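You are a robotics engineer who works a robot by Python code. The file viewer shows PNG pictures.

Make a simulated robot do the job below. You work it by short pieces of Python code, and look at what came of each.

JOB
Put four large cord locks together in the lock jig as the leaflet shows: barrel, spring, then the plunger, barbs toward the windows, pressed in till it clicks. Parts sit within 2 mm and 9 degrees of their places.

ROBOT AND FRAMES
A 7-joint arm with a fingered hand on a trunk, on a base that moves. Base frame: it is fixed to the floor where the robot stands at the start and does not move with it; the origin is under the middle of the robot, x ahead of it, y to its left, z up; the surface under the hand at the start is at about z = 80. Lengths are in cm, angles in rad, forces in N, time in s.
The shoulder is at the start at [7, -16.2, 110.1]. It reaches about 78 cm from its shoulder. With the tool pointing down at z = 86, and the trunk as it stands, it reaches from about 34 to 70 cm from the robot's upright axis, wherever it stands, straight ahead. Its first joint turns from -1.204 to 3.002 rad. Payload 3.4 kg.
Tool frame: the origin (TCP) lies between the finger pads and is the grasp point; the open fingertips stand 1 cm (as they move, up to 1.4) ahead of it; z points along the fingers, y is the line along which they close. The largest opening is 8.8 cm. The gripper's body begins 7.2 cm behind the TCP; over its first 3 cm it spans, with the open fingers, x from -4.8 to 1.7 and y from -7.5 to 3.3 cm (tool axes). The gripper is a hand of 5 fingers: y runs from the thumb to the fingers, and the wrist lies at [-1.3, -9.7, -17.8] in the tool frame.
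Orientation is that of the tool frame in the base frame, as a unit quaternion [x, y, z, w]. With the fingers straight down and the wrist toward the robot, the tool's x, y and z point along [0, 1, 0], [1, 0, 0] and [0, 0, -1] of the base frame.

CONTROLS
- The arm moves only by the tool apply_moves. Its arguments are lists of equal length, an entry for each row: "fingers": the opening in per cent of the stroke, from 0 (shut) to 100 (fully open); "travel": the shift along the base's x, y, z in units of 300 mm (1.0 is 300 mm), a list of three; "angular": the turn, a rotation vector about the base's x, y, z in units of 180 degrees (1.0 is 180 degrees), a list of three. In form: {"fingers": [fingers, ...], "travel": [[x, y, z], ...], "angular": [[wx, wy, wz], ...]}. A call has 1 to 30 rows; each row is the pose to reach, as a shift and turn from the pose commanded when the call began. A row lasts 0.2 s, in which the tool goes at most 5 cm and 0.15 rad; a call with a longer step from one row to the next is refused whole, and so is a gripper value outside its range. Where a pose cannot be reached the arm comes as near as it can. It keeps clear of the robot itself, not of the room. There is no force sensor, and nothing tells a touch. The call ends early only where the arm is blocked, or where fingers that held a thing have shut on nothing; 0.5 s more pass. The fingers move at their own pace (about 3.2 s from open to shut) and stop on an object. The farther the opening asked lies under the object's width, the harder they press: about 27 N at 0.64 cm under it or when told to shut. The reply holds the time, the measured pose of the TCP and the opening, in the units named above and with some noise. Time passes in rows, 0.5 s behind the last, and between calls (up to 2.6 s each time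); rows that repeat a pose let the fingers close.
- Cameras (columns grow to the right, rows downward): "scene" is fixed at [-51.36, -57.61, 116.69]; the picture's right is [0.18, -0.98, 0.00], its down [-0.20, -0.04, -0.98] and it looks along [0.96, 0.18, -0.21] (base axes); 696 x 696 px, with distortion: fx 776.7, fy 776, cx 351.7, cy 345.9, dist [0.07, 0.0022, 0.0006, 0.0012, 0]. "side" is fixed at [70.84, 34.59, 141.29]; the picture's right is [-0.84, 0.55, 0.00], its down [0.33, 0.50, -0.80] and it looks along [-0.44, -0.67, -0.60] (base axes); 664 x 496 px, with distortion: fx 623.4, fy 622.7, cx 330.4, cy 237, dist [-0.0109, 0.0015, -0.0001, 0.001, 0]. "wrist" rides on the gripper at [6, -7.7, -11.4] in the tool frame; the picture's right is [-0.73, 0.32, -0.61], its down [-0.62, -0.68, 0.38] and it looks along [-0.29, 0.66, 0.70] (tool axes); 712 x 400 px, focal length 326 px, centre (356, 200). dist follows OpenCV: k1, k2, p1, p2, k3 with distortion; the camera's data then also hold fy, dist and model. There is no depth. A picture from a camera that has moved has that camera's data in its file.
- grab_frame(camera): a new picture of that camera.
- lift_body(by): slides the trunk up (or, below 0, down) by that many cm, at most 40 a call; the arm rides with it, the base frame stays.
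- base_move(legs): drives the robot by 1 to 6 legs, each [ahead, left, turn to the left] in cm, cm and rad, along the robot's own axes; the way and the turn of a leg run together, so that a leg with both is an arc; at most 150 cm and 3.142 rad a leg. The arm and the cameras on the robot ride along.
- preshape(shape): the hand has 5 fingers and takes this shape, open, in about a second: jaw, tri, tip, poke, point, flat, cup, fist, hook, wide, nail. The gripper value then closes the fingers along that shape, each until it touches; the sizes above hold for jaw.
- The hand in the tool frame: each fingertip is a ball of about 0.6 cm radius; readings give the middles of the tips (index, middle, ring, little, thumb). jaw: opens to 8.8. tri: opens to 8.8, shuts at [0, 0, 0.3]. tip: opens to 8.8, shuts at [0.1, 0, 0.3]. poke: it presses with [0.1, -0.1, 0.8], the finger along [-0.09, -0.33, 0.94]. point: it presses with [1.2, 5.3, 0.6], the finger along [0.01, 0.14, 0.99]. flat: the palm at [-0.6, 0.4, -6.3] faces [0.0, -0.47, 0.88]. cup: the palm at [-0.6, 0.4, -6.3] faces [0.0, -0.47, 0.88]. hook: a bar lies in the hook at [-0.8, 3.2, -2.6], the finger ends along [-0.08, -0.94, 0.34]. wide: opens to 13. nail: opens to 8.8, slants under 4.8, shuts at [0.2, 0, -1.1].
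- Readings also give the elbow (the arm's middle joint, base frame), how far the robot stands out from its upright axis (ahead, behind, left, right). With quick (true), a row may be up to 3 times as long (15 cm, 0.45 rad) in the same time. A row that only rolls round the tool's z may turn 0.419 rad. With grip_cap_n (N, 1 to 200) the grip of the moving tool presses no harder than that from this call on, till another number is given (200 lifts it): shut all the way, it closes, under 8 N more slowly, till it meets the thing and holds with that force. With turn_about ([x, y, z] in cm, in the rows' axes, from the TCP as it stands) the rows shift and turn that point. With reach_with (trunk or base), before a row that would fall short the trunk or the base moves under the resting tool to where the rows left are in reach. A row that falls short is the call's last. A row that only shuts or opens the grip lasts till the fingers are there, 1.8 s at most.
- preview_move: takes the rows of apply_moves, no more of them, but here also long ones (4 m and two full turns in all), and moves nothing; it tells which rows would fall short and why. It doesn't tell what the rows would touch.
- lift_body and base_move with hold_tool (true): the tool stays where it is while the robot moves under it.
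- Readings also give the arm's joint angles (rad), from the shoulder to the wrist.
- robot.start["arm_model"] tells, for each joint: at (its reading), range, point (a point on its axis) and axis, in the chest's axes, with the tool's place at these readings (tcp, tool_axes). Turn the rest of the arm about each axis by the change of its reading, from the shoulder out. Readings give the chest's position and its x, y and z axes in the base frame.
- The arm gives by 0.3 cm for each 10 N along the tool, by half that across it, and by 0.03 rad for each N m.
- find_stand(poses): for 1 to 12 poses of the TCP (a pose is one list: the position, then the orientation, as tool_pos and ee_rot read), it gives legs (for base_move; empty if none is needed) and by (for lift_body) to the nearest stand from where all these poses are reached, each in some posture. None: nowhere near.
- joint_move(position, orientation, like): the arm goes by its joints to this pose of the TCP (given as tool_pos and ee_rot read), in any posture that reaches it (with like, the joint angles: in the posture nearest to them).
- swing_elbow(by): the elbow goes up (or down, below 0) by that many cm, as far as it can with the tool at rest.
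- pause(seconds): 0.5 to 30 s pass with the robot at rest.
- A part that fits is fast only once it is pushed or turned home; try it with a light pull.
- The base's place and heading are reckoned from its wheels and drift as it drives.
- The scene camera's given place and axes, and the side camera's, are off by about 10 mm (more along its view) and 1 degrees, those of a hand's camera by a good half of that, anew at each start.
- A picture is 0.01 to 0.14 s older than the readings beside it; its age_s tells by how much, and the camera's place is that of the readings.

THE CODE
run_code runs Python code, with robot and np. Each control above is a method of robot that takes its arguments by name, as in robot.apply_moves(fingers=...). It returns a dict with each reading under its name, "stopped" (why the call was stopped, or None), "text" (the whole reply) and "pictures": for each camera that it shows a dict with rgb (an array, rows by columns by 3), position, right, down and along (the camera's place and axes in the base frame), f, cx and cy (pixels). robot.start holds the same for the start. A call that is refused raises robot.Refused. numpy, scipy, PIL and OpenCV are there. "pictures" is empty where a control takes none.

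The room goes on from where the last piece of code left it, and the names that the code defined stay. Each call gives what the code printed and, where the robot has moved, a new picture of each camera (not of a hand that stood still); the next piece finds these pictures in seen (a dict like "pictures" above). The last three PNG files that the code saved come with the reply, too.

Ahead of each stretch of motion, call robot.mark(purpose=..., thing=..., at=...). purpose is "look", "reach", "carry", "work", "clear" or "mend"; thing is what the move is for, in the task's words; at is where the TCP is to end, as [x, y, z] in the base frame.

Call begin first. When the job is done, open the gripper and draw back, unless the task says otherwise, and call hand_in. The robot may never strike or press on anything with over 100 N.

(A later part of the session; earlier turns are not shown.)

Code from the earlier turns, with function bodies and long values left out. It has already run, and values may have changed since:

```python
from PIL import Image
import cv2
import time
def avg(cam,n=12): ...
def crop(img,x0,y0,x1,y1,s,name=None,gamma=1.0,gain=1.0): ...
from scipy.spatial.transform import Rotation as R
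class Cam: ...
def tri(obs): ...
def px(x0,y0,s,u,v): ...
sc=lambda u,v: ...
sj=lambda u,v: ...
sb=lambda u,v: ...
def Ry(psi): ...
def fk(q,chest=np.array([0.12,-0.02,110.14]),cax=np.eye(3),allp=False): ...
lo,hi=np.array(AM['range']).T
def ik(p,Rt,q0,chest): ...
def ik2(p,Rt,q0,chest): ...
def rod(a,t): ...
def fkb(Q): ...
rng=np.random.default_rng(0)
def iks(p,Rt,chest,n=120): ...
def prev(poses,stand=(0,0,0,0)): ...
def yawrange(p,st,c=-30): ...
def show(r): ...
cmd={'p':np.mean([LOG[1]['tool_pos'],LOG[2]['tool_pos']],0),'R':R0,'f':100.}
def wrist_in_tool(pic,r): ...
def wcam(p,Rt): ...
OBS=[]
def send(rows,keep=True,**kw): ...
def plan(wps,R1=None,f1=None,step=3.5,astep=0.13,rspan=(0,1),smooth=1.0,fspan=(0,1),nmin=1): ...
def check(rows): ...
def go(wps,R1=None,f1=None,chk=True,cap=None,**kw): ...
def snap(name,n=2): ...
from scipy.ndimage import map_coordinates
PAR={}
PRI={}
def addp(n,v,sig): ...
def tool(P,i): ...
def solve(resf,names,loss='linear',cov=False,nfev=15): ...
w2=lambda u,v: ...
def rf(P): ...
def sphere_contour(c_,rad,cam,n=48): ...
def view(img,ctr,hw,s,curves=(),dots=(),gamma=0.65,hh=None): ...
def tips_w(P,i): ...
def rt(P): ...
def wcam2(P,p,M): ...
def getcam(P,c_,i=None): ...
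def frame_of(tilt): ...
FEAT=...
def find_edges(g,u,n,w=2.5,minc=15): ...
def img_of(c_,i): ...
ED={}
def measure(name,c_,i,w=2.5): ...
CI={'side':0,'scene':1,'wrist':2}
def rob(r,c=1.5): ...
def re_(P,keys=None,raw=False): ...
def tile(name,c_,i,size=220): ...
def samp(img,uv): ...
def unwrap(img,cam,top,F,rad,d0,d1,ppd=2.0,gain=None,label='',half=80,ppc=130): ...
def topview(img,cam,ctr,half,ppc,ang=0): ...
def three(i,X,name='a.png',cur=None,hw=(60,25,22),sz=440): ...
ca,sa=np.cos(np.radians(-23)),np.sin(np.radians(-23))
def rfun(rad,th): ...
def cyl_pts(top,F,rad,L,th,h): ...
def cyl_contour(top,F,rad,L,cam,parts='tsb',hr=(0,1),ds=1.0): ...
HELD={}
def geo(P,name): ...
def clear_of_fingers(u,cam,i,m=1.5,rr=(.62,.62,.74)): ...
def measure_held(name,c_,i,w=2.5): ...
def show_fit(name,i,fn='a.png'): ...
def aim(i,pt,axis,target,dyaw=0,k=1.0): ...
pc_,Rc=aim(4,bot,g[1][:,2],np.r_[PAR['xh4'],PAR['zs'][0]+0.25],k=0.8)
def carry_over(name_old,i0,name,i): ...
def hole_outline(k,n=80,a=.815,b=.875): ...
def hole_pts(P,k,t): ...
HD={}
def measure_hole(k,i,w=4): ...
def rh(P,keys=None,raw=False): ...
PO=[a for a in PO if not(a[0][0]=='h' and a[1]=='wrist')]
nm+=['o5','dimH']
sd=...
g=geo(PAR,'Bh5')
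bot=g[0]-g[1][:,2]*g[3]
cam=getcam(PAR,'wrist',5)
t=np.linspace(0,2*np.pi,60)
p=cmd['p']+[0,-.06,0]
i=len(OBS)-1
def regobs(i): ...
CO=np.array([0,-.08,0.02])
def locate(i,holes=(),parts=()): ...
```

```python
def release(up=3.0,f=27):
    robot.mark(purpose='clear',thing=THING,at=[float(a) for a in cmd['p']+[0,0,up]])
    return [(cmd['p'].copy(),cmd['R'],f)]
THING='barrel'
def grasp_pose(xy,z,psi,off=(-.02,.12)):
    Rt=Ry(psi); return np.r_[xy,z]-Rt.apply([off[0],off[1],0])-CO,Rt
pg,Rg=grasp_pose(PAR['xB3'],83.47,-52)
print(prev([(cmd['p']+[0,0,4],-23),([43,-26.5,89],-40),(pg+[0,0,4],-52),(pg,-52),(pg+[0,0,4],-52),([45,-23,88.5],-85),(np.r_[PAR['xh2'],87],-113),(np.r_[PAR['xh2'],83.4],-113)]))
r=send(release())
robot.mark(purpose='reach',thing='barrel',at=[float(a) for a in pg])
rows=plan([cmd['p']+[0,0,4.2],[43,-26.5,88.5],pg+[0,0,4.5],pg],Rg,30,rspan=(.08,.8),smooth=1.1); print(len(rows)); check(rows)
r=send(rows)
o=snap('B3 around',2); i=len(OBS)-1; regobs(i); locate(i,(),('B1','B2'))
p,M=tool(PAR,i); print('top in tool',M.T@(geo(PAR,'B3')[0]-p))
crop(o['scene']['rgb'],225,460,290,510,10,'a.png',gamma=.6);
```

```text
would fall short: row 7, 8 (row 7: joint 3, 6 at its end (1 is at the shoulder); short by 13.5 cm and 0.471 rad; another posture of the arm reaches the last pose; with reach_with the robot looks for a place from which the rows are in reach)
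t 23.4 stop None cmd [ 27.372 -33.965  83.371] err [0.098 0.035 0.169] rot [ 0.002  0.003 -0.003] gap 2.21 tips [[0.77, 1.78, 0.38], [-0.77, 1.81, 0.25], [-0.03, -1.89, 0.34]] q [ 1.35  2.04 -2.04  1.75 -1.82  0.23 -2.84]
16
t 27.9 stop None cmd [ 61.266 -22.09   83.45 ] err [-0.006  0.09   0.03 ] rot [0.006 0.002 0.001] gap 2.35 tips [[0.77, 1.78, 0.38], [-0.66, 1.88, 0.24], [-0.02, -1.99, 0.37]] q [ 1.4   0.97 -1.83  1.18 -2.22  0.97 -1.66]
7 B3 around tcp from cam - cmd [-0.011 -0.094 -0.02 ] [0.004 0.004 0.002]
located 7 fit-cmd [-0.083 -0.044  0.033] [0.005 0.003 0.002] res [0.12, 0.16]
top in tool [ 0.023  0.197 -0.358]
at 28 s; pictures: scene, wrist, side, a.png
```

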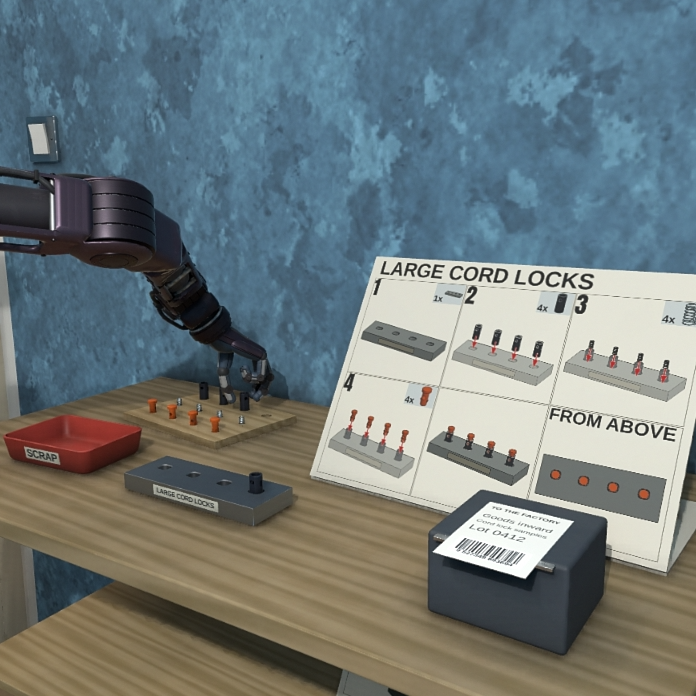

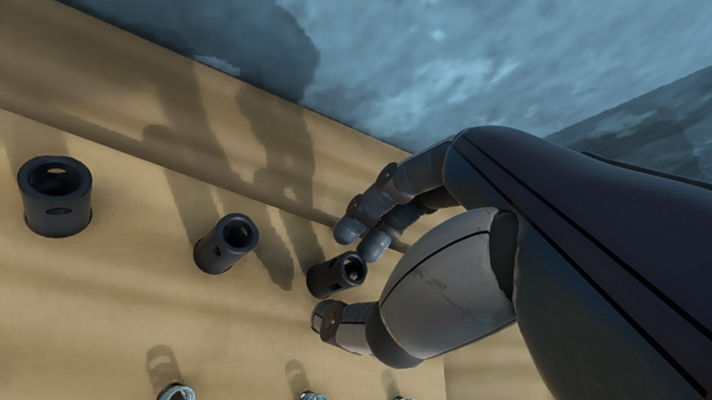

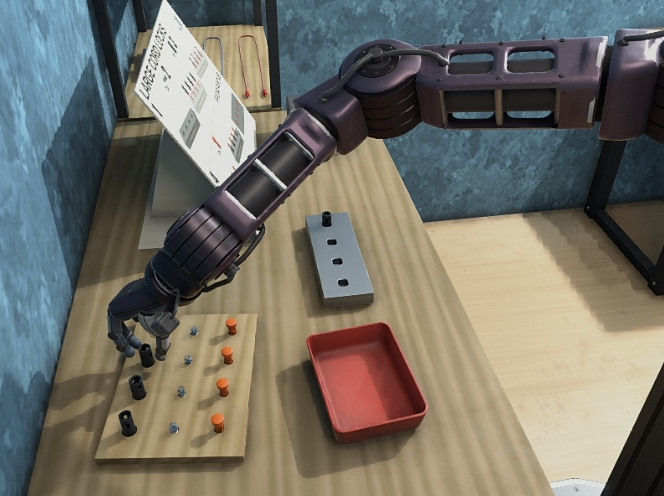

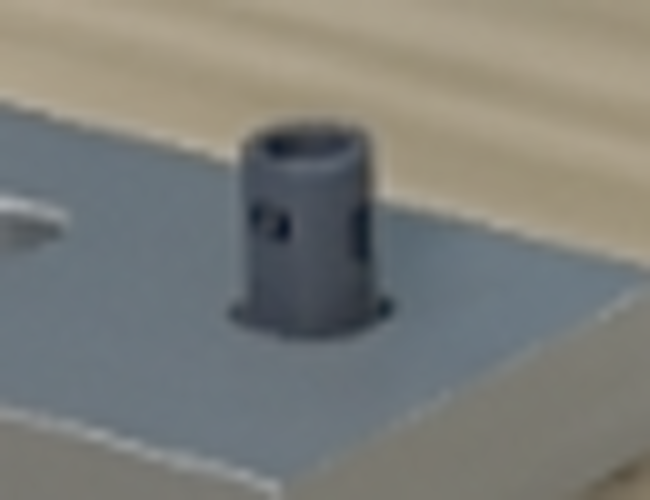

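```python
for k in (3,2,1):
    for mid,end in ((-85,-113),(-55,-113),(0,67)):
        hx=PAR[f'xh{k}']
        print(k,mid,end,prev([(pg+[0,0,4],-52),([45,-23,87.5],(mid-52)/2),(np.r_[hx+[5,0],87.3],mid),(np.r_[hx,86.5],end),(np.r_[hx,83.4],end),(np.r_[hx,86.5],end)])[:130])
def fit_standing(name,xy,i,yaw=67,cams=('side','scene'),z=84.0):
    HELD[name]=yaw; addp('x'+name,np.r_[xy,z,0,0],[.1,.1,.3,.03,.03])
    for it in range(3):
        for c_ in cams:
            cam=getcam(PAR,c_,i); g=geo(PAR,name); th,h,u,n=cyl_contour(*g,cam,'ts',(0.03,0.5))
            off,con=find_edges(FEAT['dark'](img_of(c_,i)),u,n,2.5,10); ok=np.isfinite(off); ED[name,c_,i]=dict(th=th[ok],h=h[ok],n=n[ok],q=(u+n*off[:,None])[ok])
        ks=[(name,c_,i) for c_ in cams]; sd=solve(lambda P:re_(P,ks),['x'+name],nfev=6)
    for k in ks: ED.pop(k)
    print(name,PAR['x'+name],sd['x'+name])
fit_standing('BJ4',PAR['xh4'],7)
```

```text
3 -85 -113 every row is in reach
3 -55 -113 every row is in reach
3 0 67 every row is in reach
2 -85 -113 would fall short: row 3, 4, 5, 6 (row 3: joint 3, 6 at its end (1 is at the shoulder); short by 4.3 cm and 0.14 rad; another postu
2 -55 -113 every row is in reach
2 0 67 every row is in reach
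1 -85 -113 would fall short: row 3, 4, 5, 6 (row 3: joint 3, 6 at its end (1 is at the shoulder); short by 3.8 cm and 0.14 rad; another postu
1 -55 -113 every row is in reach
1 0 67 every row is in reach
BJ4 [ 27.507 -34.032  84.121   0.009   0.   ] [0.028 0.02  0.018 0.024 0.019]
at 28 s; pictures: scene, wrist, side
```

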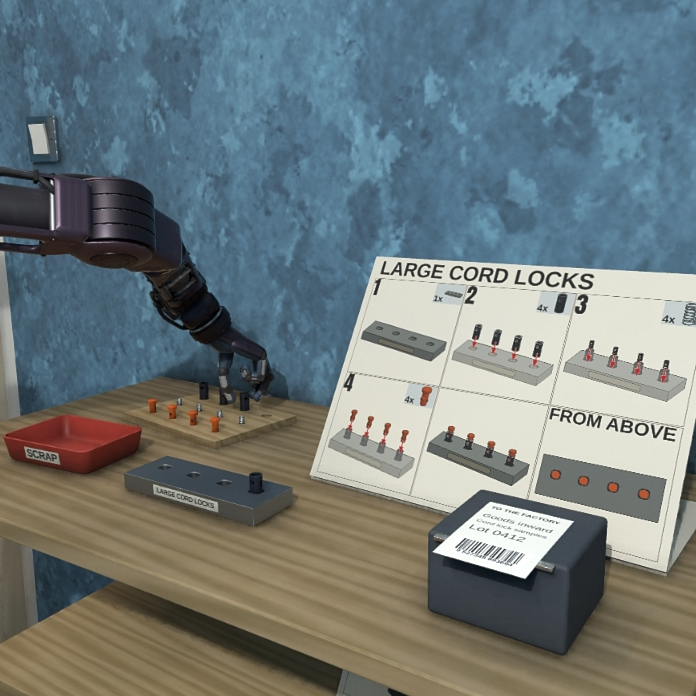

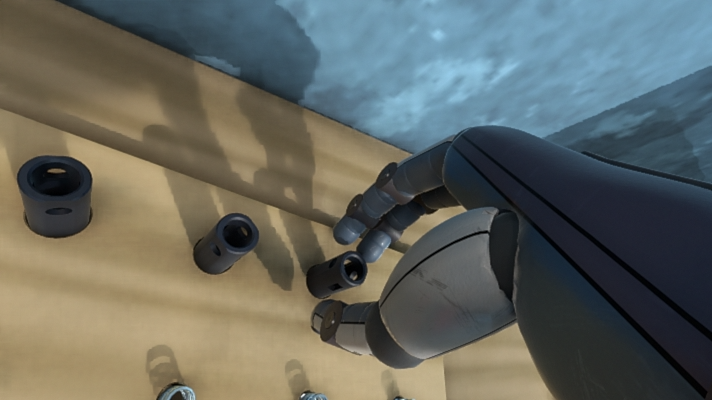

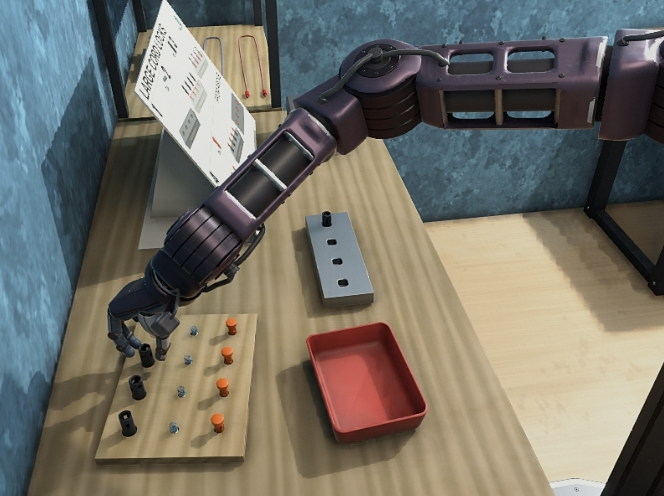

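```python
PAR['xh4']=0.5*(PAR['xh4']+2*PAR['xh3']-PAR['xh2'])
r=send([(cmd['p'].copy(),cmd['R'],0)],grip_cap_n=10)
hx=PAR['xh3']; ph,Rh=grasp_pose(hx,86.0,-113)
robot.mark(purpose='carry',thing='barrel',at=[*map(float,hx),83.6])
rows=plan([cmd['p']+[0,0,4.4],[44,-24.5,88.3],ph+[1.5,1.2,2.0],ph],Rh,0,rspan=(.3,.95),smooth=1.1); print(len(rows)); check(rows); r=send(rows)
o=snap('B3 over h3',2); i=len(OBS)-1; regobs(i)
three(i,tool(PAR,i)[0]-[0,0,2.5],hw=(70,32,36));
```

```text
t 29.5 stop None cmd [ 61.266 -22.09   83.45 ] err [-0.006  0.13   0.   ] rot [0.006 0.002 0.001] gap 0.68 tips [[0.76, 0.92, 0.39], [-0.81, 1.11, 0.34], [0.03, -0.91, 0.24]] q [ 1.39  0.97 -1.83  1.18 -2.22  0.97 -1.66]
15
Traceback (most recent call last):
  File "code31", line 6, in <module>
    rows=plan([cmd['p']+[0,0,4.4],[44,-24.5,88.3],ph+[1.5,1.2,2.0],ph],Rh,0,rspan=(.3,.95),smooth=1.1); print(len(rows)); check(rows); r=send(rows)
                                                                                                                          ~~~~~^^^^^^
  File "code13", line 34, in check
    if 'every row' not in t: raise RuntimeError(t)
                             ^^^^^^^^^^^^^^^^^^^^^
RuntimeError: would fall short: row 9, 10, 11, 12, 13, 14, 15 (row 9: joint 3, 6 at its end (1 is at the shoulder); short by 0.3 cm and 0.017 rad; another posture of the arm reaches the last pose; with reach_with the robot looks for a place from which the rows are in reach)
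at 29 s; pictures: scene, wrist, side
```

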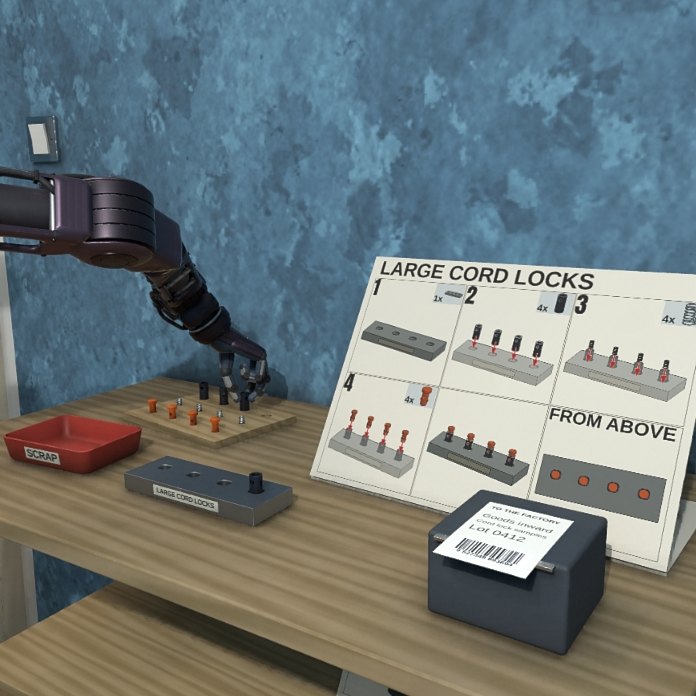

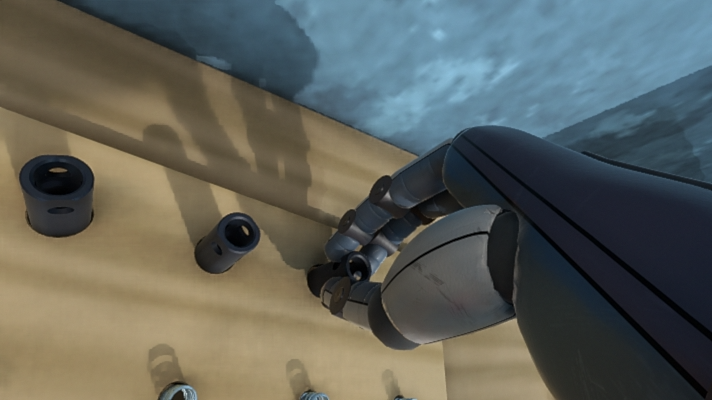

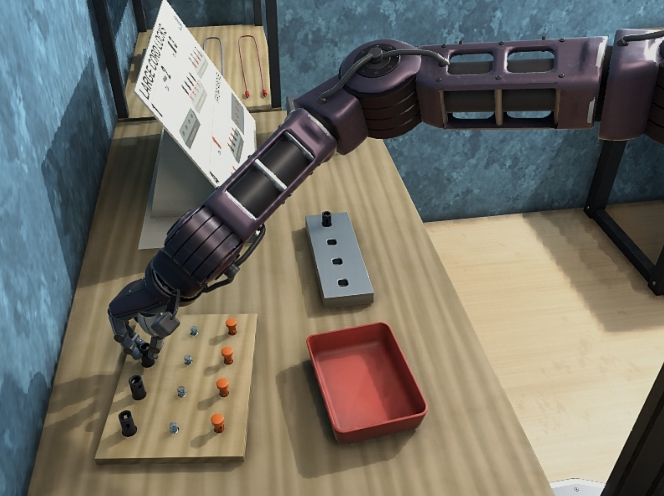

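```python
def allsol(p,Rt,n=400):
    chest=np.array([3.93,22.6,116.05]); Q=rng.uniform(lo,hi,(n,7)); Mt=Rt.as_matrix()
    for it in range(40):
        a,M,A,Pp=fkb(Q); e=np.c_[p-chest-a,20*R.from_matrix(Mt@M.transpose(0,2,1)).as_rotvec()]
        J=np.concatenate([np.cross(A,a[:,None]-Pp),20*A],2).transpose(0,2,1)
        Q=np.clip(Q+np.clip(np.einsum('nji,nj->ni',J,np.linalg.solve(J@J.transpose(0,2,1)+2*np.eye(6),e[...,None])[...,0]),-.4,.4),lo,hi)
    ok=np.linalg.norm(e,axis=1)<0.1; Q=Q[ok];E=Pp[ok,3]+chest; o_=np.argsort(E[:,2]); return Q[o_],E[o_]
for psi in (-75,-95,-113):
    Q,E=allsol(ph,Ry(psi)); print(psi,len(Q))
    for j in np.linspace(0,len(Q)-1,7).astype(int): print('  ',Q[j].round(2),E[j].round(0))
def trychk(rows):
    try: check(rows); return 'ok'
    except RuntimeError as e: return str(e)[:140]
for rs in ((.5,.95),(.65,.95),(.75,.95),(.85,.95)):
    rows=plan([cmd['p']+[0,0,4.4],[44,-24.5,88.3],ph+[1.5,1.2,2.0],ph],Rh,0,rspan=rs,smooth=1.1)
    print(rs,len(rows),trychk(rows+[(ph-[0,0,d],Rh,0) for d in (1,2,2.7,1,-1)]))
```

```text
-75 232
   [ 0.88  0.02  1.57  2.12 -0.55 -1.41 -0.68] [35.  3. 96.]
   [-1.04  1.03  0.82  2.12 -2.59  1.41 -1.63] [ -0. -21. 107.]
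   [ 1.65  1.96 -2.1   2.12  0.61 -1.25  1.77] [  2. -23. 114.]
   [ 0.76  1.89 -1.49  2.12 -2.52  1.05 -1.06] [  6. -24. 121.]
   [2.05 0.52 2.3  2.12 2.86 0.65 0.91] [ 35. -11. 126.]
   [-0.52  2.21 -0.78  2.12  0.36 -0.69  2.91] [ 21. -20. 130.]
   [ 2.52  0.87  2.38  2.12 -2.86  0.65 -0.07] [ 23. -18. 130.]
-95 196
   [ 0.72 -0.02  1.37  2.07 -0.76 -1.41 -0.11] [32.  4. 93.]
   [ 0.85 -0.03  1.47  2.07 -0.8  -1.31 -0.21] [34.  5. 96.]
   [ 1.28  1.8  -1.82  2.07 -2.38  1.4  -0.96] [  7. -24. 117.]
   [1.87 0.3  2.25 2.07 2.73 0.44 1.58] [ 39.  -5. 123.]
   [-0.39  2.07 -0.66  2.07  0.86 -0.91  2.67] [ 18. -21. 128.]
   [ 2.3   0.69  2.47  2.07  0.63 -0.53 -3.  ] [ 29. -15. 129.]
   [-0.77  2.38 -0.65  2.07 -2.43  0.59 -0.01] [ 27. -16. 130.]
-113 167
   [ 0.74 -0.02  1.31  1.99  2.14  1.41 -2.87] [32.  4. 94.]
   [ 0.74 -0.02  1.31  1.99 -1.01 -1.41  0.27] [32.  4. 94.]
   [ 0.97 -0.05  1.5   1.99  2.04  1.19 -3.  ] [37.  5. 99.]
   [ 1.74  0.17  2.17  1.99 -1.14 -0.31 -0.44] [ 41.  -1. 119.]
   [ 1.92  0.31  2.31  1.99 -0.31 -0.11 -1.42] [ 39.  -5. 124.]
   [ 1.99  0.37  2.36  1.99 -2.65  0.12  0.86] [ 37.  -7. 126.]
   [ 2.32  0.72  2.57  1.99 -1.92  0.58 -0.17] [ 29. -15. 129.]
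(0.5, 0.95) 17 ok
(0.65, 0.95) 19 ok
(0.75, 0.95) 20 ok
(0.85, 0.95) 21 ok
at 29 s; pictures: scene, wrist, side
```

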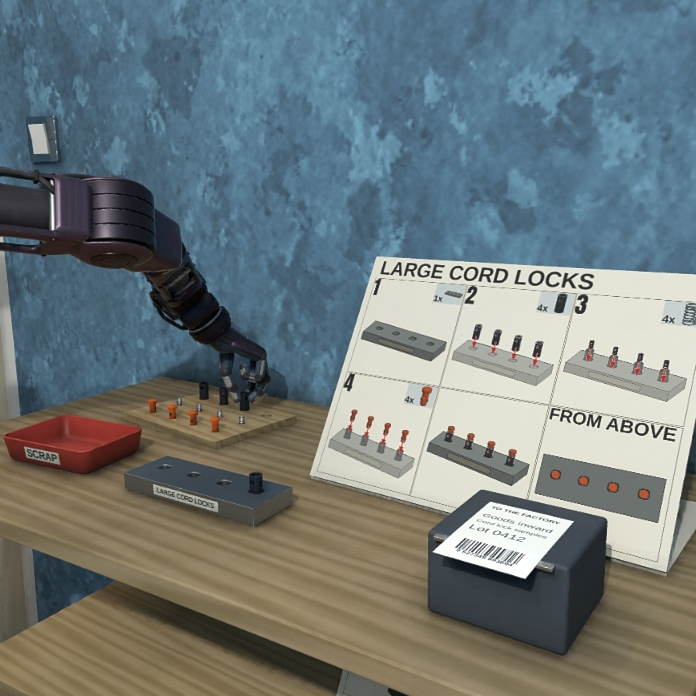

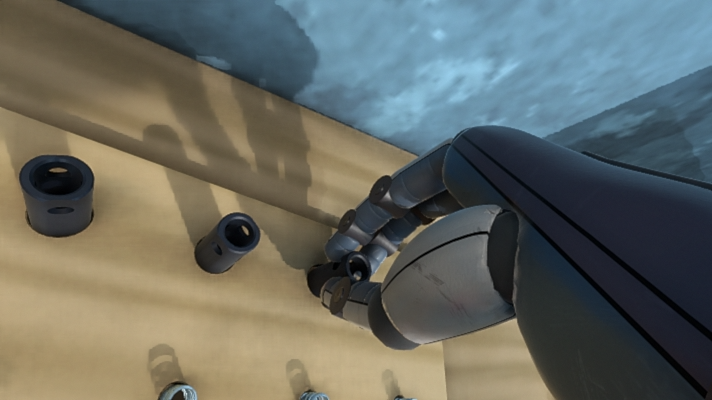

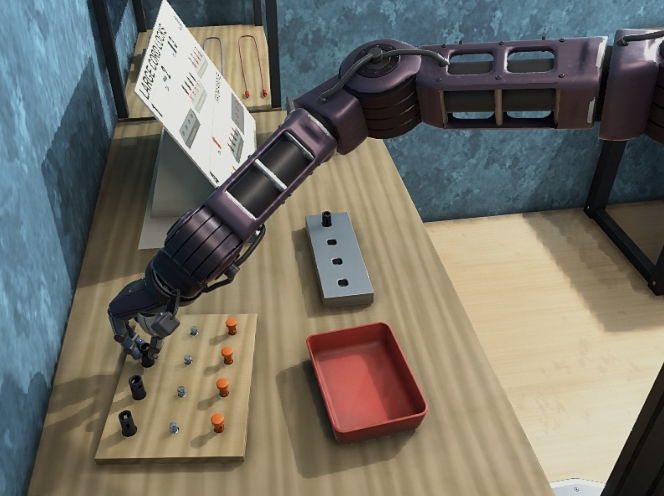

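```python
rows=plan([cmd['p']+[0,0,4.4],[44,-24.5,88.3],ph+[1.5,1.2,2.0],ph],Rh,0,rspan=(.65,.95),smooth=1.1); r=send(rows); print(r['elbow'],r['chest position'])
o=snap('B3 over h3',2); i=len(OBS)-1; regobs(i)
three(i,tool(PAR,i)[0]-[0,0,2.5],hw=(70,32,36));
```

```text
t 34.7 stop None cmd [ 29.406 -29.48   85.98 ] err [0.194 0.04  0.16 ] rot [ 0.004  0.001 -0.006] gap 0.79 tips [[0.64, 0.85, 0.3], [-0.81, 1.0, 0.26], [0.02, -1.1, 0.21]] q [-0.06  1.83 -0.66  2.   -2.07  1.32 -0.58]
[13.23, -23.83, 122.16] [3.8, 22.33, 116.07]
8 B3 over h3 tcp from cam - cmd [0.145 0.101 0.107] [ 0.006  0.003 -0.003]
at 35 s; pictures: scene, wrist, side, a.png
```

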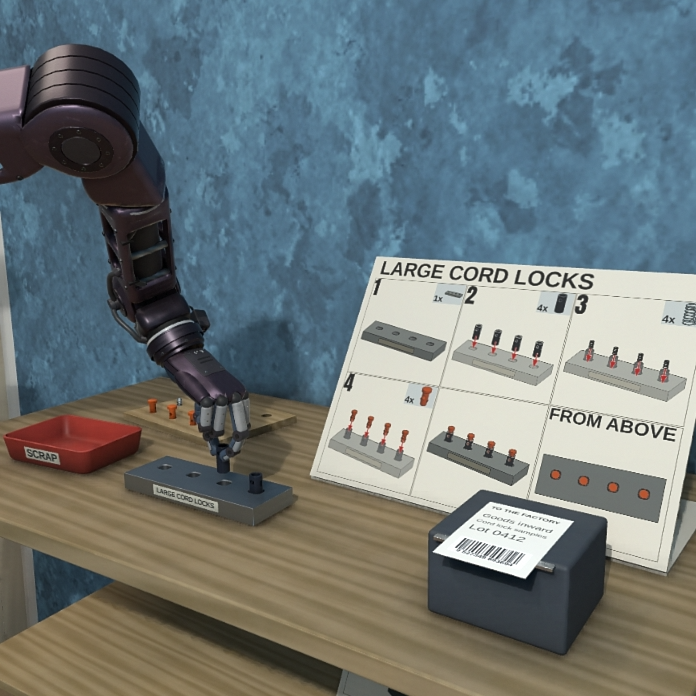

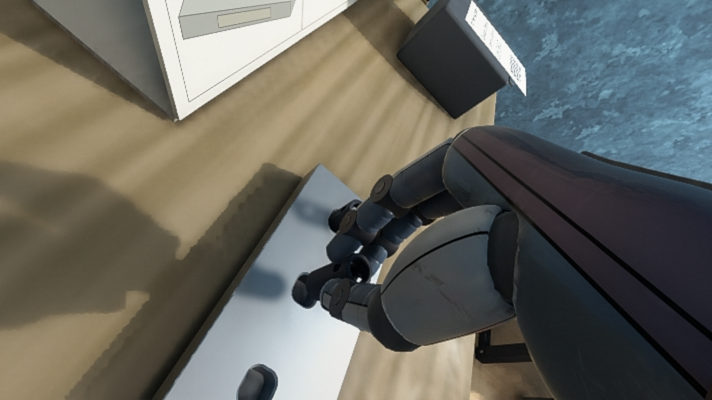

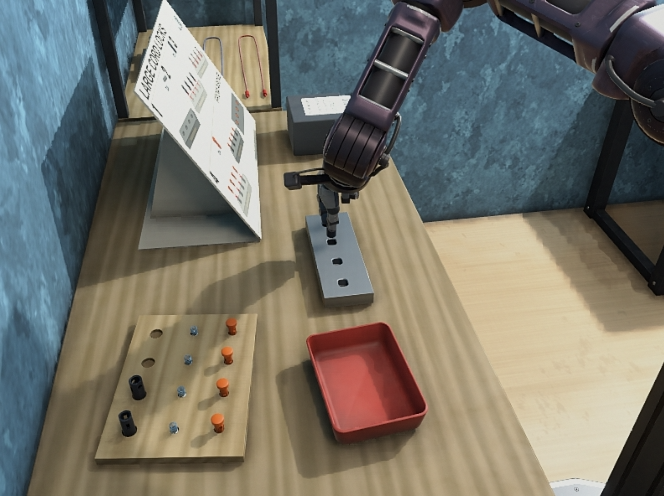

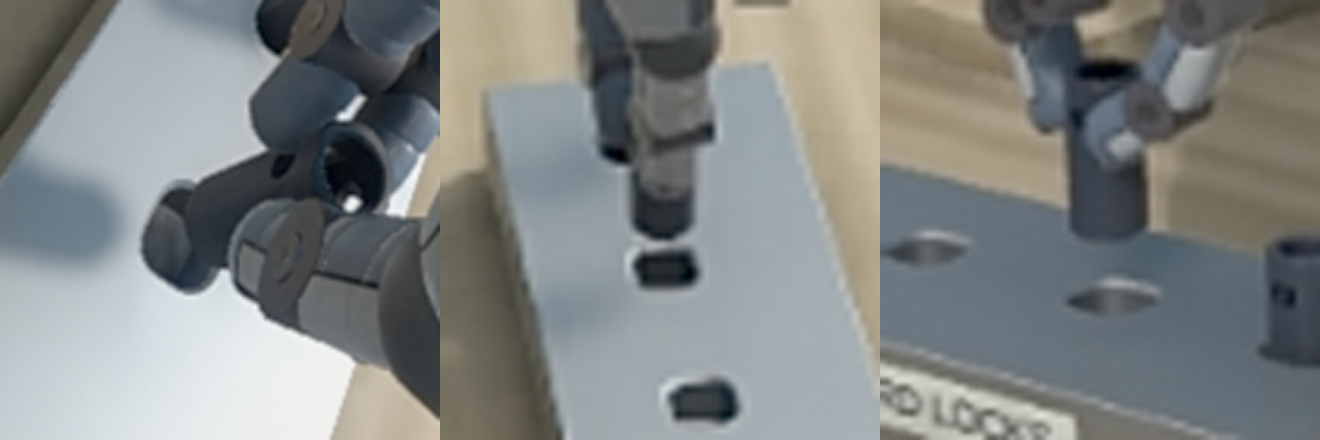

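```python
JD={}
JE=[('jA','jB'),('jB','jC'),('jC','jD'),('jD','jA')]
def jig_pts(P,e,s_): return np.c_[P['x'+e[0]]+s_[:,None]*(P['x'+e[1]]-P['x'+e[0]]),P['zs'][0]-0.02+0*s_]
HANDPOLY=np.array([(712,400),(712,120),(450,115),(380,150),(322,215),(290,290),(295,345),(375,400)],np.int32)
def measure_jig(c_,i,w=3):
    cam=getcam(PAR,c_,i); ctr=np.mean([PAR['xj'+a] for a in 'ABCD'],0); g=FEAT['blue'](img_of(c_,i))
    for e in JE:
        a,b=PAR['x'+e[0]],PAR['x'+e[1]]; out=(a+b)/2-ctr
        if (cam.pos[:2]-a)@out>0: continue
        s_=np.linspace(.04,.96,int(np.linalg.norm(b-a)*2.5)); X=jig_pts(PAR,e,s_); u=cam.proj(X); tg=cam.proj(jig_pts(PAR,e,s_+1e-3))-u
        n=np.stack([tg[:,1],-tg[:,0]],1); n/=np.linalg.norm(n,axis=1)[:,None]; n*=np.sign(np.sum(n*(cam.proj(X+np.r_[out*.01,0])-u),1))[:,None]
        off,con=find_edges(g,u,n,w,18); ok=np.isfinite(off)&((X-cam.pos)@cam.M[2]>3)
        if c_=='wrist': ok&=np.array([cv2.pointPolygonTest(HANDPOLY,(float(p[0]),float(p[1])),False)<0 for p in u])
        if ok.sum()>2: JD[e,c_,i]=dict(s=s_[ok],n=n[ok],q=(u+n*off[:,None])[ok])
def rj(P,keys=None,raw=False):
    keys=keys or list(JD); cams={k:getcam(P,*k) for k in {k[1:] for k in keys}}; out=[]
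    for k in keys:
        e=JD[k]; d=np.sum((cams[k[1:]].proj(jig_pts(P,k[0],e['s']))-e['q'])*e['n'],1); out.append(d if raw else rob(d/.4)*.6)
    return out if raw else np.concatenate(out)
def locate(i,holes=(),parts=(),jig=False):
    for it in range(2):
        for k in holes: measure_hole(k,i)
        for n in parts: measure(n,'wrist',i,w=4 if it==0 else 2)
        if jig: measure_jig('wrist',i,w=5 if it==0 else 2.5)
        hk=[(k,i) for k in holes]; ek=[(n,'wrist',i) for n in parts]; jk=[k for k in JD if k[1:]==('wrist',i)]
        solve(lambda P:np.r_[rh(P,hk) if hk else [],re_(P,ek) if ek else [],rj(P,jk) if jk else []],[f'o{i}'],nfev=8)
    o=OBS[i];p,M=tool(PAR,i); print('located',i,'fit-cmd',p-o['cmd']['p'],R.from_matrix(M@o['cmd']['R'].as_matrix().T).as_rotvec(),'res',[float(np.median(np.abs(d)).round(2)) for d in (rh(PAR,hk,True) if hk else [])+(re_(PAR,ek,True) if ek else [])+(rj(PAR,jk,True) if jk else []) if len(d)])
def rgrid(P): return np.r_[P['xh1']-2*P['xh2']+P['xh3'],P['xh2']-2*P['xh3']+P['xh4']]/0.003
def rall(P): return np.r_[rf(P),rt(P),re_(P),rh(P),rj(P),rgrid(P)]
locate(8,(2,),(),True)
for j in (4,5,6): measure_jig('wrist',j)
measure_jig('side',None);measure_jig('scene',None)
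i=8;p,M=tool(PAR,i); HELD['Bh8']=67; addp('xBh8',np.r_[p+M@[0,.1,-.4],0,0],[.3,.3,.15,.05,.05]); nm+=['xBh8','o6','o7','o8']
PRI['xBh4'][1][2]=.15
t0=time.time()
for it in range(2):
    for c_ in CI: measure_held('Bh8',c_,8,w=3 if it==0 else 2)
    sd=solve(rall,nm,nfev=4)
print(time.time()-t0)
for n in ['side','scene','wrist','foc','zs','dimB','xh1','xh2','xh3','xh4','xBh8']: print(n,PAR[n],sd[n])
for j in range(9): print(j,PAR[f'o{j}'])
print([float(np.median(np.abs(d)).round(2)) for d in rj(PAR,raw=True)])
g=geo(PAR,'Bh8'); bot=g[0]-g[1][:,2]*g[3]; p,M=tool(PAR,i)
print('bottom',bot,'minus hole',bot[:2]-PAR['xh3'],'top in tool',M.T@(g[0]-p),'bottom in tool',M.T@(bot-p),'tcp-cmd',p-cmd['p'])
show_fit('Bh8',8)
Image.fromarray(np.hstack([unwrap(img_of(c_,i),getcam(PAR,c_,i),g[0],g[1],g[2],0,1.7,label=c_)[0] for c_ in ('wrist','scene')])).save('b.png')
```

```text
located 8 fit-cmd [ 0.191 -0.065  0.143] [ 0.005  0.002 -0.005] res [0.11, 0.37, 0.11]
7.025661468505859
side [-0.328 -0.671 -0.756  0.012 -0.005  0.008] [0.207 0.292 0.285 0.002 0.002 0.002]
scene [-0.879 -0.628 -0.324  0.003  0.003 -0.019] [0.572 0.245 0.254 0.002 0.002 0.002]
wrist [-0.318  0.771  0.34  -0.006  0.002 -0.001] [0.039 0.046 0.045 0.002 0.001 0.002]
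foc [-0.001 -0.001  0.002] [0.005 0.006 0.003]
zs [82.127 81.108 83.179 83.857] [0.046 0.053 0.044 0.046]
dimB [0.749 0.688 3.039] [0.003 0.003 0.108]
xh1 [ 33.133 -20.836] [0.037 0.04 ]
xh2 [ 31.237 -25.23 ] [0.034 0.036]
xh3 [ 29.341 -29.625] [0.033 0.036]
xh4 [ 27.445 -34.02 ] [0.035 0.04 ]
xBh8 [ 29.381 -29.579  86.554  -0.032  -0.003] [0.08  0.058 0.101 0.03  0.019]
0 [ 0.023  0.008  0.023  0.    -0.    -0.   ]
1 [ 0.003  0.009 -0.033 -0.     0.    -0.   ]
2 [ 0.011  0.047  0.014  0.    -0.    -0.001]
3 [-0.014  0.01  -0.012 -0.     0.    -0.   ]
4 [ 0.056  0.029  0.007  0.    -0.    -0.   ]
5 [-0.041 -0.014 -0.062 -0.     0.     0.   ]
6 [-0.03  -0.024  0.044 -0.     0.     0.001]
7 [-0.063 -0.018 -0.001  0.    -0.     0.   ]
8 [ 0.059 -0.04   0.019 -0.     0.    -0.   ]
[0.21, 0.02, 0.08, 0.06, 0.05, 0.06, 0.11, 0.09, 0.48, 0.35]
bottom [ 29.48  -29.571  83.516] minus hole [0.138 0.054] top in tool [-0.145  0.135 -0.466] bottom in tool [-0.046  0.1    2.571] tcp-cmd [ 0.16  -0.03   0.107]
at 35 s; pictures: a.png, b.png
```

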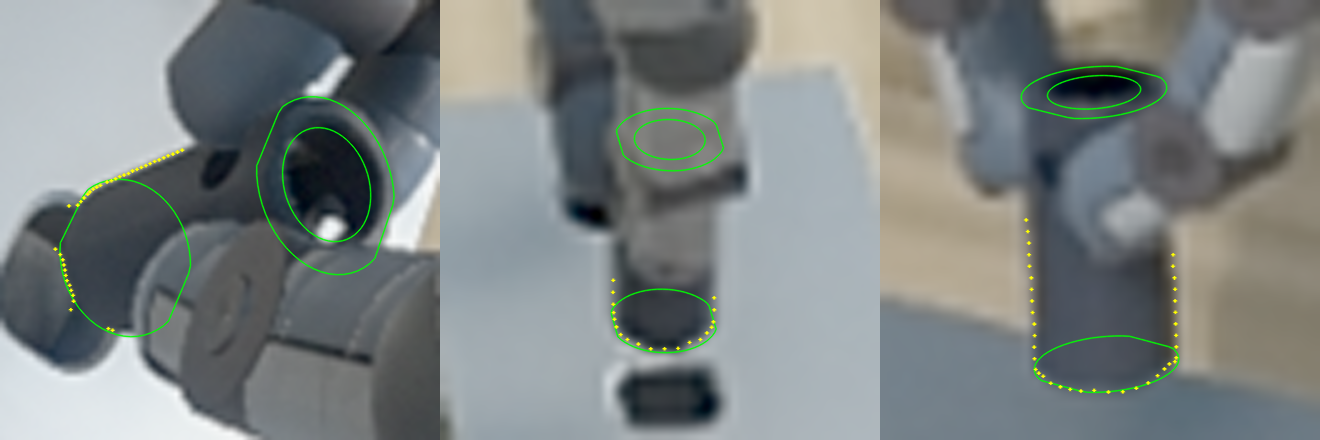

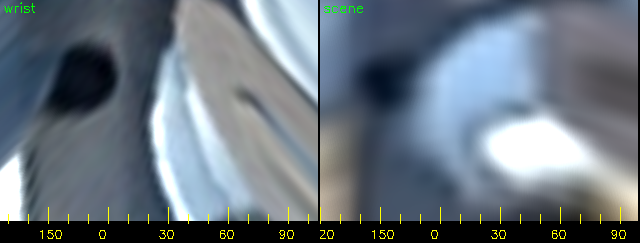

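```python
addp('dimR',[0.47,0.04],[.03,.03]); RD={}
def rim_pts(P,name,t):
    g=geo(P,name); return cyl_pts(g[0],g[1],P['dimR'][0],1,t,P['dimR'][1]+0*t)
def measure_rim(name,i,w=2.5,fing=True):
    cam=getcam(PAR,'wrist',i); t=np.linspace(0,2*np.pi,48,endpoint=False); u=cam.proj(rim_pts(PAR,name,t)); tg=cam.proj(rim_pts(PAR,name,t+1e-3))-u
    n=np.stack([tg[:,1],-tg[:,0]],1); n/=np.linalg.norm(n,axis=1)[:,None]; n*=np.sign(np.sum(n*(u-u.mean(0)),1))[:,None]
    off,con=find_edges(-img_of('wrist',i).mean(2),u,n,w,7); ok=np.isfinite(off)
    if fing: ok&=clear_of_fingers(u,cam,i,1.5,(-9,-9,.74))
    RD[name,i]=dict(t=t[ok],n=n[ok],q=(u+n*off[:,None])[ok])
def rr_(P,keys=None,raw=False):
    keys=keys or list(RD); cams={k:getcam(P,'wrist',k) for k in {k[1] for k in keys}}; out=[]
    for k in keys:
        e=RD[k]; d=np.sum((cams[k[1]].proj(rim_pts(P,k[0],e['t']))-e['q'])*e['n'],1); out.append(d if raw else rob(d/.4)*.6)
    return out if raw else np.concatenate(out)
def rall(P): return np.r_[rf(P),rt(P),re_(P),rh(P),rj(P),rgrid(P),rr_(P)]
for it in range(2):
    for n,i in (('B1',7),('B2',7),('B3',7),('B2',3),('B3',3),('B2',2),('B3',2),('B4',2),('Bh4',4),('Bh8',8)): measure_rim(n,i)
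    for c_ in CI: measure_held('Bh8',c_,8,w=2); measure_held('Bh4',c_,4,w=2)
    sd=solve(rall,nm+['dimR'],nfev=4)
nm+=['dimR']
for n in ['zs','dimB','dimR','xh3','xBh4','xBh8']: print(n,PAR[n],sd[n])
print([float(np.median(np.abs(d)).round(2)) for d in rr_(PAR,raw=True)])
i=8;g=geo(PAR,'Bh8'); bot=g[0]-g[1][:,2]*g[3]; p,M=tool(PAR,i)
print('bottom',bot,'minus hole',bot[:2]-PAR['xh3'],'top in tool',M.T@(g[0]-p),'bottom in tool',M.T@(bot-p))
Image.fromarray(np.hstack([unwrap(img_of(c_,i),getcam(PAR,c_,i),g[0],g[1],g[2],0,1.7,label=c_)[0] for c_ in ('wrist','scene')]+[cv2.resize(show_fit('Bh8',8,None)[:,:440],(243,243)),np.clip(topview(img_of('wrist',8),getcam(PAR,'wrist',8),g[0],1.0125,120,67)*2.2,0,255).astype(np.uint8)])).save('b.png')
```

```text
zs [82.112 81.099 83.169 83.846] [0.044 0.052 0.043 0.045]
dimB [0.749 0.688 3.17 ] [0.002 0.003 0.036]
dimR [0.507 0.044] [0.002 0.005]
xh3 [ 29.348 -29.632] [0.033 0.036]
xBh4 [ 27.597 -34.099  87.561   0.027   0.002] [0.039 0.045 0.049 0.007 0.01 ]
xBh8 [ 29.37  -29.578  86.677  -0.039  -0.004] [0.046 0.04  0.049 0.011 0.007]
[0.16, 0.18, 0.21, 0.18, 0.12, 0.11, 0.16, 0.33, 0.51, 0.44]
bottom [ 29.495 -29.566  83.509] minus hole [0.147 0.066] top in tool [-0.156  0.133 -0.63 ] bottom in tool [-0.034  0.085  2.537]
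at 35 s; pictures: b.png
```

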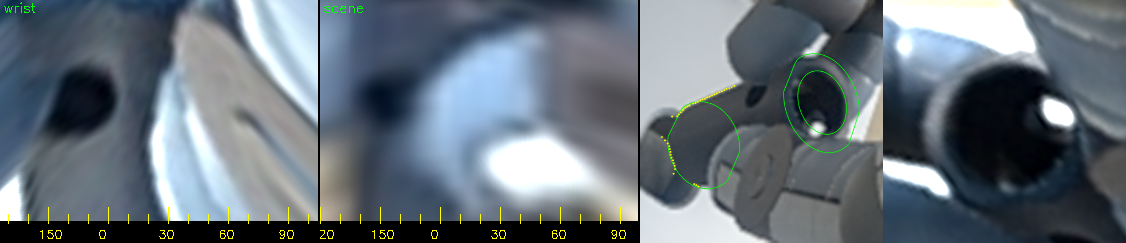

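```python
pc_,Rc=aim(8,bot,g[1][:,2],np.r_[PAR['xh3'],PAR['zs'][0]+0.25],dyaw=-4.5,k=0.8)
HELD['Bh8']=71.5
r=go([pc_],Rc,0,step=0.6)
o=snap('B3 mouth',2); i=len(OBS)-1; regobs(i); locate(i,(2,),(),True)
carry_over('Bh8',8,'Bh9',i); g=geo(PAR,'Bh9'); bot=g[0]-g[1][:,2]*g[3]; print(bot,bot[:2]-PAR['xh3'],g[1][:,2])
show_fit('Bh9',i);
```

```text
t 35.6 stop None cmd [ 29.343 -29.551  84.829] err [ 0.097 -0.129  0.141] rot [ 0.001 -0.003 -0.005] gap 0.79 tips [[0.64, 0.85, 0.3], [-0.81, 1.0, 0.26], [0.02, -1.1, 0.21]] q [-0.17  1.76 -0.53  1.93 -2.05  1.4  -0.56]
9 B3 mouth tcp from cam - cmd [ 0.127 -0.105 -0.001] [ 0.002  0.002 -0.004]
located 9 fit-cmd [ 0.15  -0.147 -0.002] [ 0.001 -0.001 -0.005] res [0.12, 0.04]
[ 29.345 -29.754  82.293] [-0.003 -0.122] [-0.01   0.003  1.   ]
at 36 s; pictures: scene, wrist, side, a.png
```

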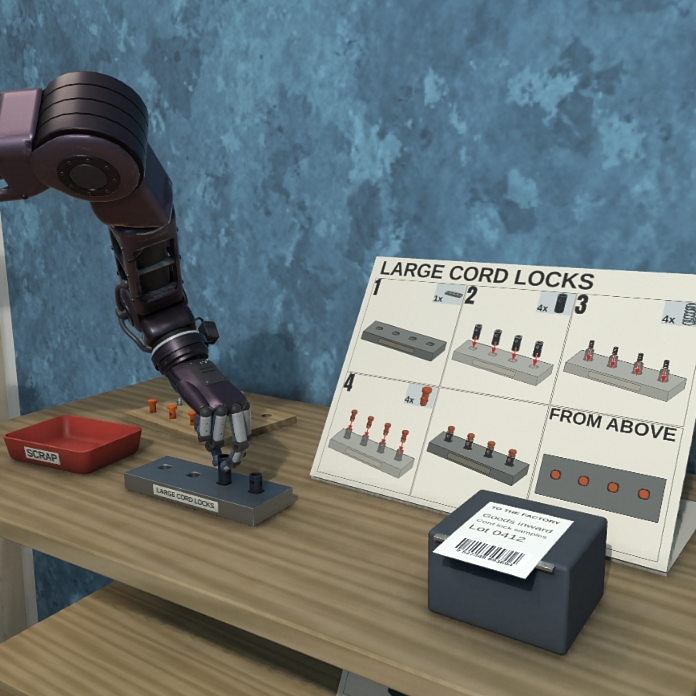

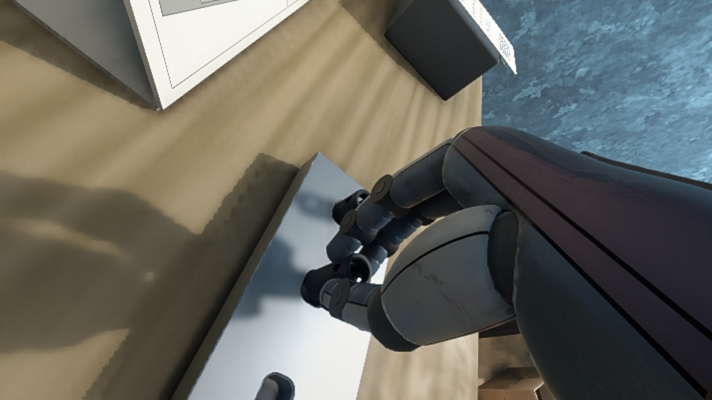

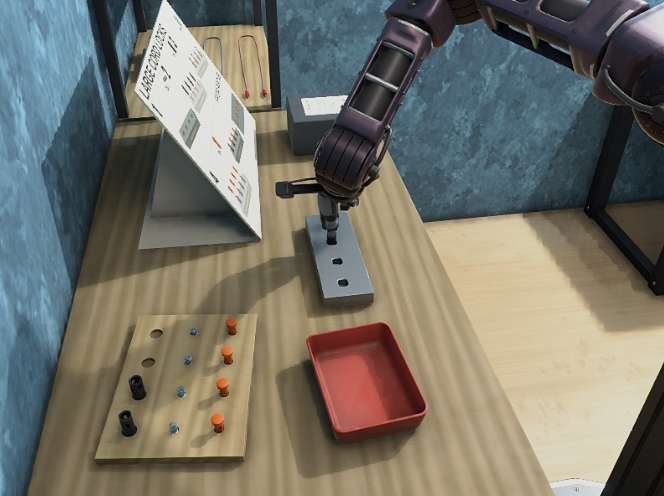

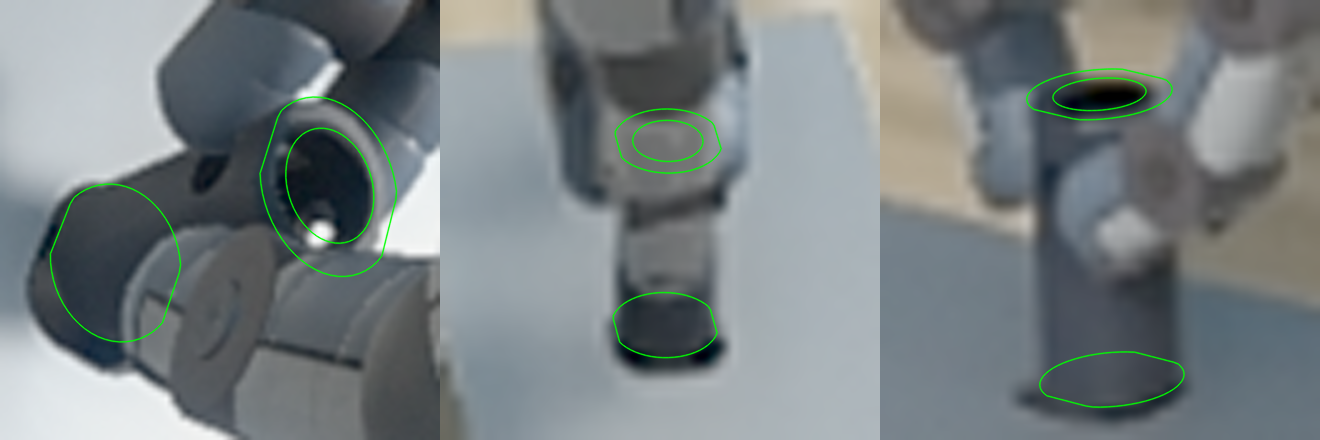

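```python
p=cmd['p']+[0,.12,0]
rows=[(p-[0,0,d],cmd['R'],0) for d in (.03,.25,.6,1.0,1.3,1.5)]; check(rows); r=send(rows)
o=snap('B3 in',2); i=len(OBS)-1; regobs(i); locate(i,(2,),(),True)
carry_over('Bh8',8,'Bh10',i); print(PAR['xBh10']); show_fit('Bh10',i);
```

```text
t 37.3 stop None cmd [ 29.343 -29.431  83.329] err [ 0.107 -0.069  0.071] rot [-0.001 -0.002 -0.003] gap 0.8 tips [[0.64, 0.85, 0.3], [-0.81, 1.0, 0.26], [0.02, -1.1, 0.21]] q [-0.43  1.8  -0.36  1.91 -2.04  1.32 -0.5 ]
10 B3 in tcp from cam - cmd [0.064 0.015 0.167] [-0.002 -0.002 -0.001]
located 10 fit-cmd [ 0.18  -0.098  0.091] [-0.002 -0.002 -0.002] res [0.12, 0.15]
[ 29.342 -29.573  84.056  -0.012   0.006]
at 37 s; pictures: scene, wrist, side, a.png
```

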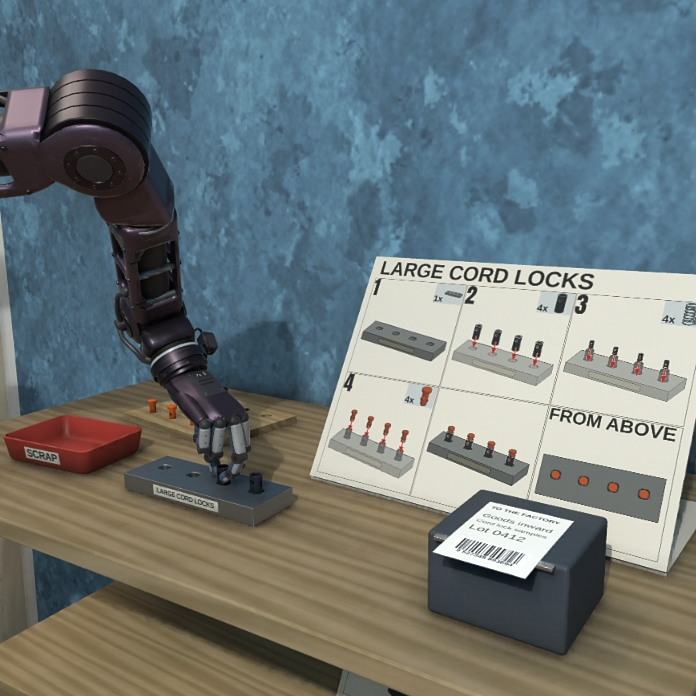

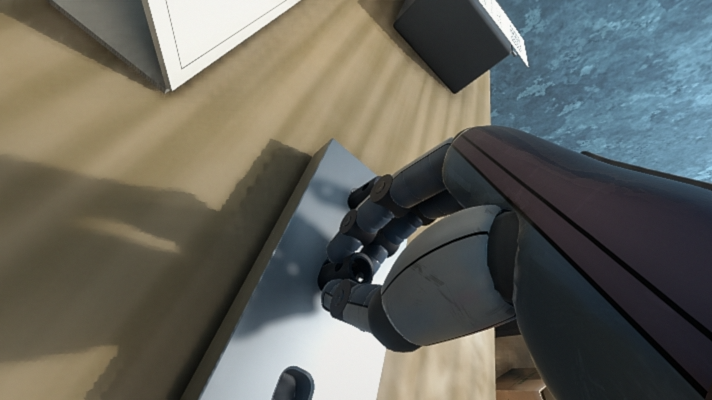

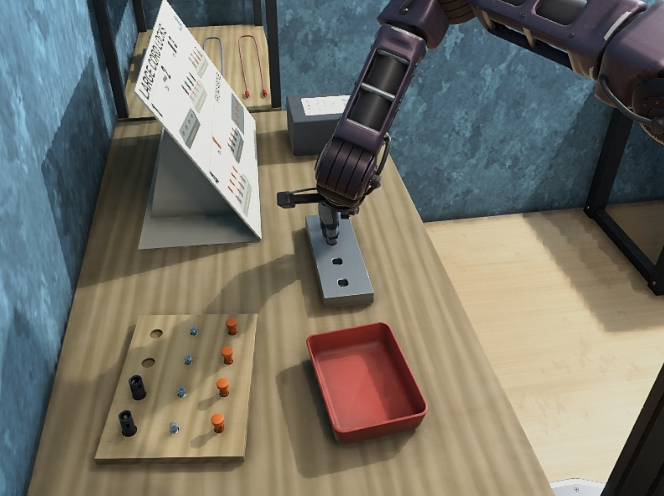

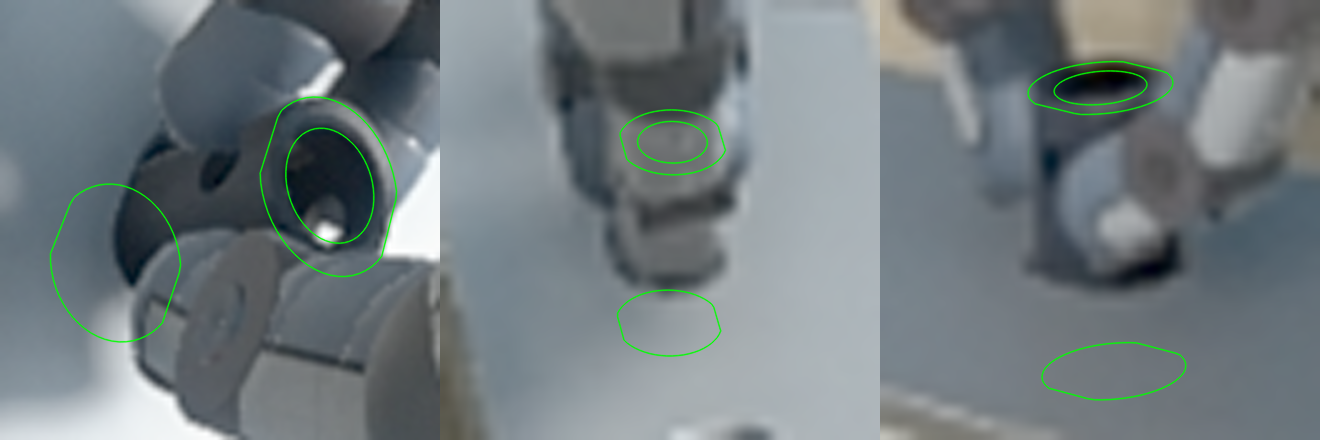

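```python
def plan_from(state,*a,**k):
    sv=dict(cmd); cmd.update(p=state[0],R=state[1],f=state[2])
    try: return plan(*a,**k)
    finally: cmd.update(sv)
pg,Rg=grasp_pose(PAR['xB2'],83.5,-70)
hx=PAR['xh2']; ph,Rh=grasp_pose(hx,85.7,-23)
good=None
for rs in ((.08,.6),(.08,.4),(.08,.25)):
    rows=plan_from((cmd['p'],cmd['R'],19),[cmd['p']+[0,0,3.8],[45,-24,88],pg+[0,0,4.2],pg],Rg,29,rspan=rs,smooth=1.1,fspan=(.1,.5))
    rows2=plan_from(rows[-1],[pg+[0,0,4.4],[46,-22,88.3],ph+[1.5,.5,2.0],ph],Rh,0,rspan=(.12,.92),smooth=1.1)
    a=trychk(rows); print(rs,len(rows),a,trychk((rows+rows2)[:30]))
    if a=='ok': good=rows;break
if good:
    r=send(release(f=19))
    robot.mark(purpose='reach',thing='barrel',at=[float(a) for a in pg])
    check(good); r=send(good)
    o=snap('B2 around',2); i=len(OBS)-1; regobs(i); locate(i,(),('B1',))
    p,M=tool(PAR,i); print('top in tool',M.T@(geo(PAR,'B2')[0]-p))
    fit_standing('BJ4',PAR['xh4'],i); fit_standing('BJ3',PAR['xh3'],i)
```

```text
(0.08, 0.6) 16 would fall short: row 13, 14, 15, 16 (row 13: joint 1, 2 at its end (1 is at the shoulder); short by 3.4 cm and 0.0 rad; another posture of  would fall short: row 13, 14, 15, 16, 17, 18, 19 (row 13: joint 1, 2 at its end (1 is at the shoulder); short by 3.4 cm and 0.0 rad; another
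(0.08, 0.4) 18 would fall short: row 15, 16, 17, 18 (row 15: joint 1, 2 at its end (1 is at the shoulder); short by 3.3 cm and 0.0 rad; another posture of  would fall short: row 15, 16, 17, 18, 19, 20, 21 (row 15: joint 1, 2 at its end (1 is at the shoulder); short by 3.3 cm and 0.0 rad; another
(0.08, 0.25) 20 would fall short: row 17, 18, 19, 20 (row 17: joint 1, 2 at its end (1 is at the shoulder); short by 3.3 cm and 0.0 rad; another posture of  would fall short: row 17, 18, 19, 20, 21, 22, 23 (row 17: joint 1, 2 at its end (1 is at the shoulder); short by 3.3 cm and 0.0 rad; another
at 37 s; pictures: scene, wrist, side
```

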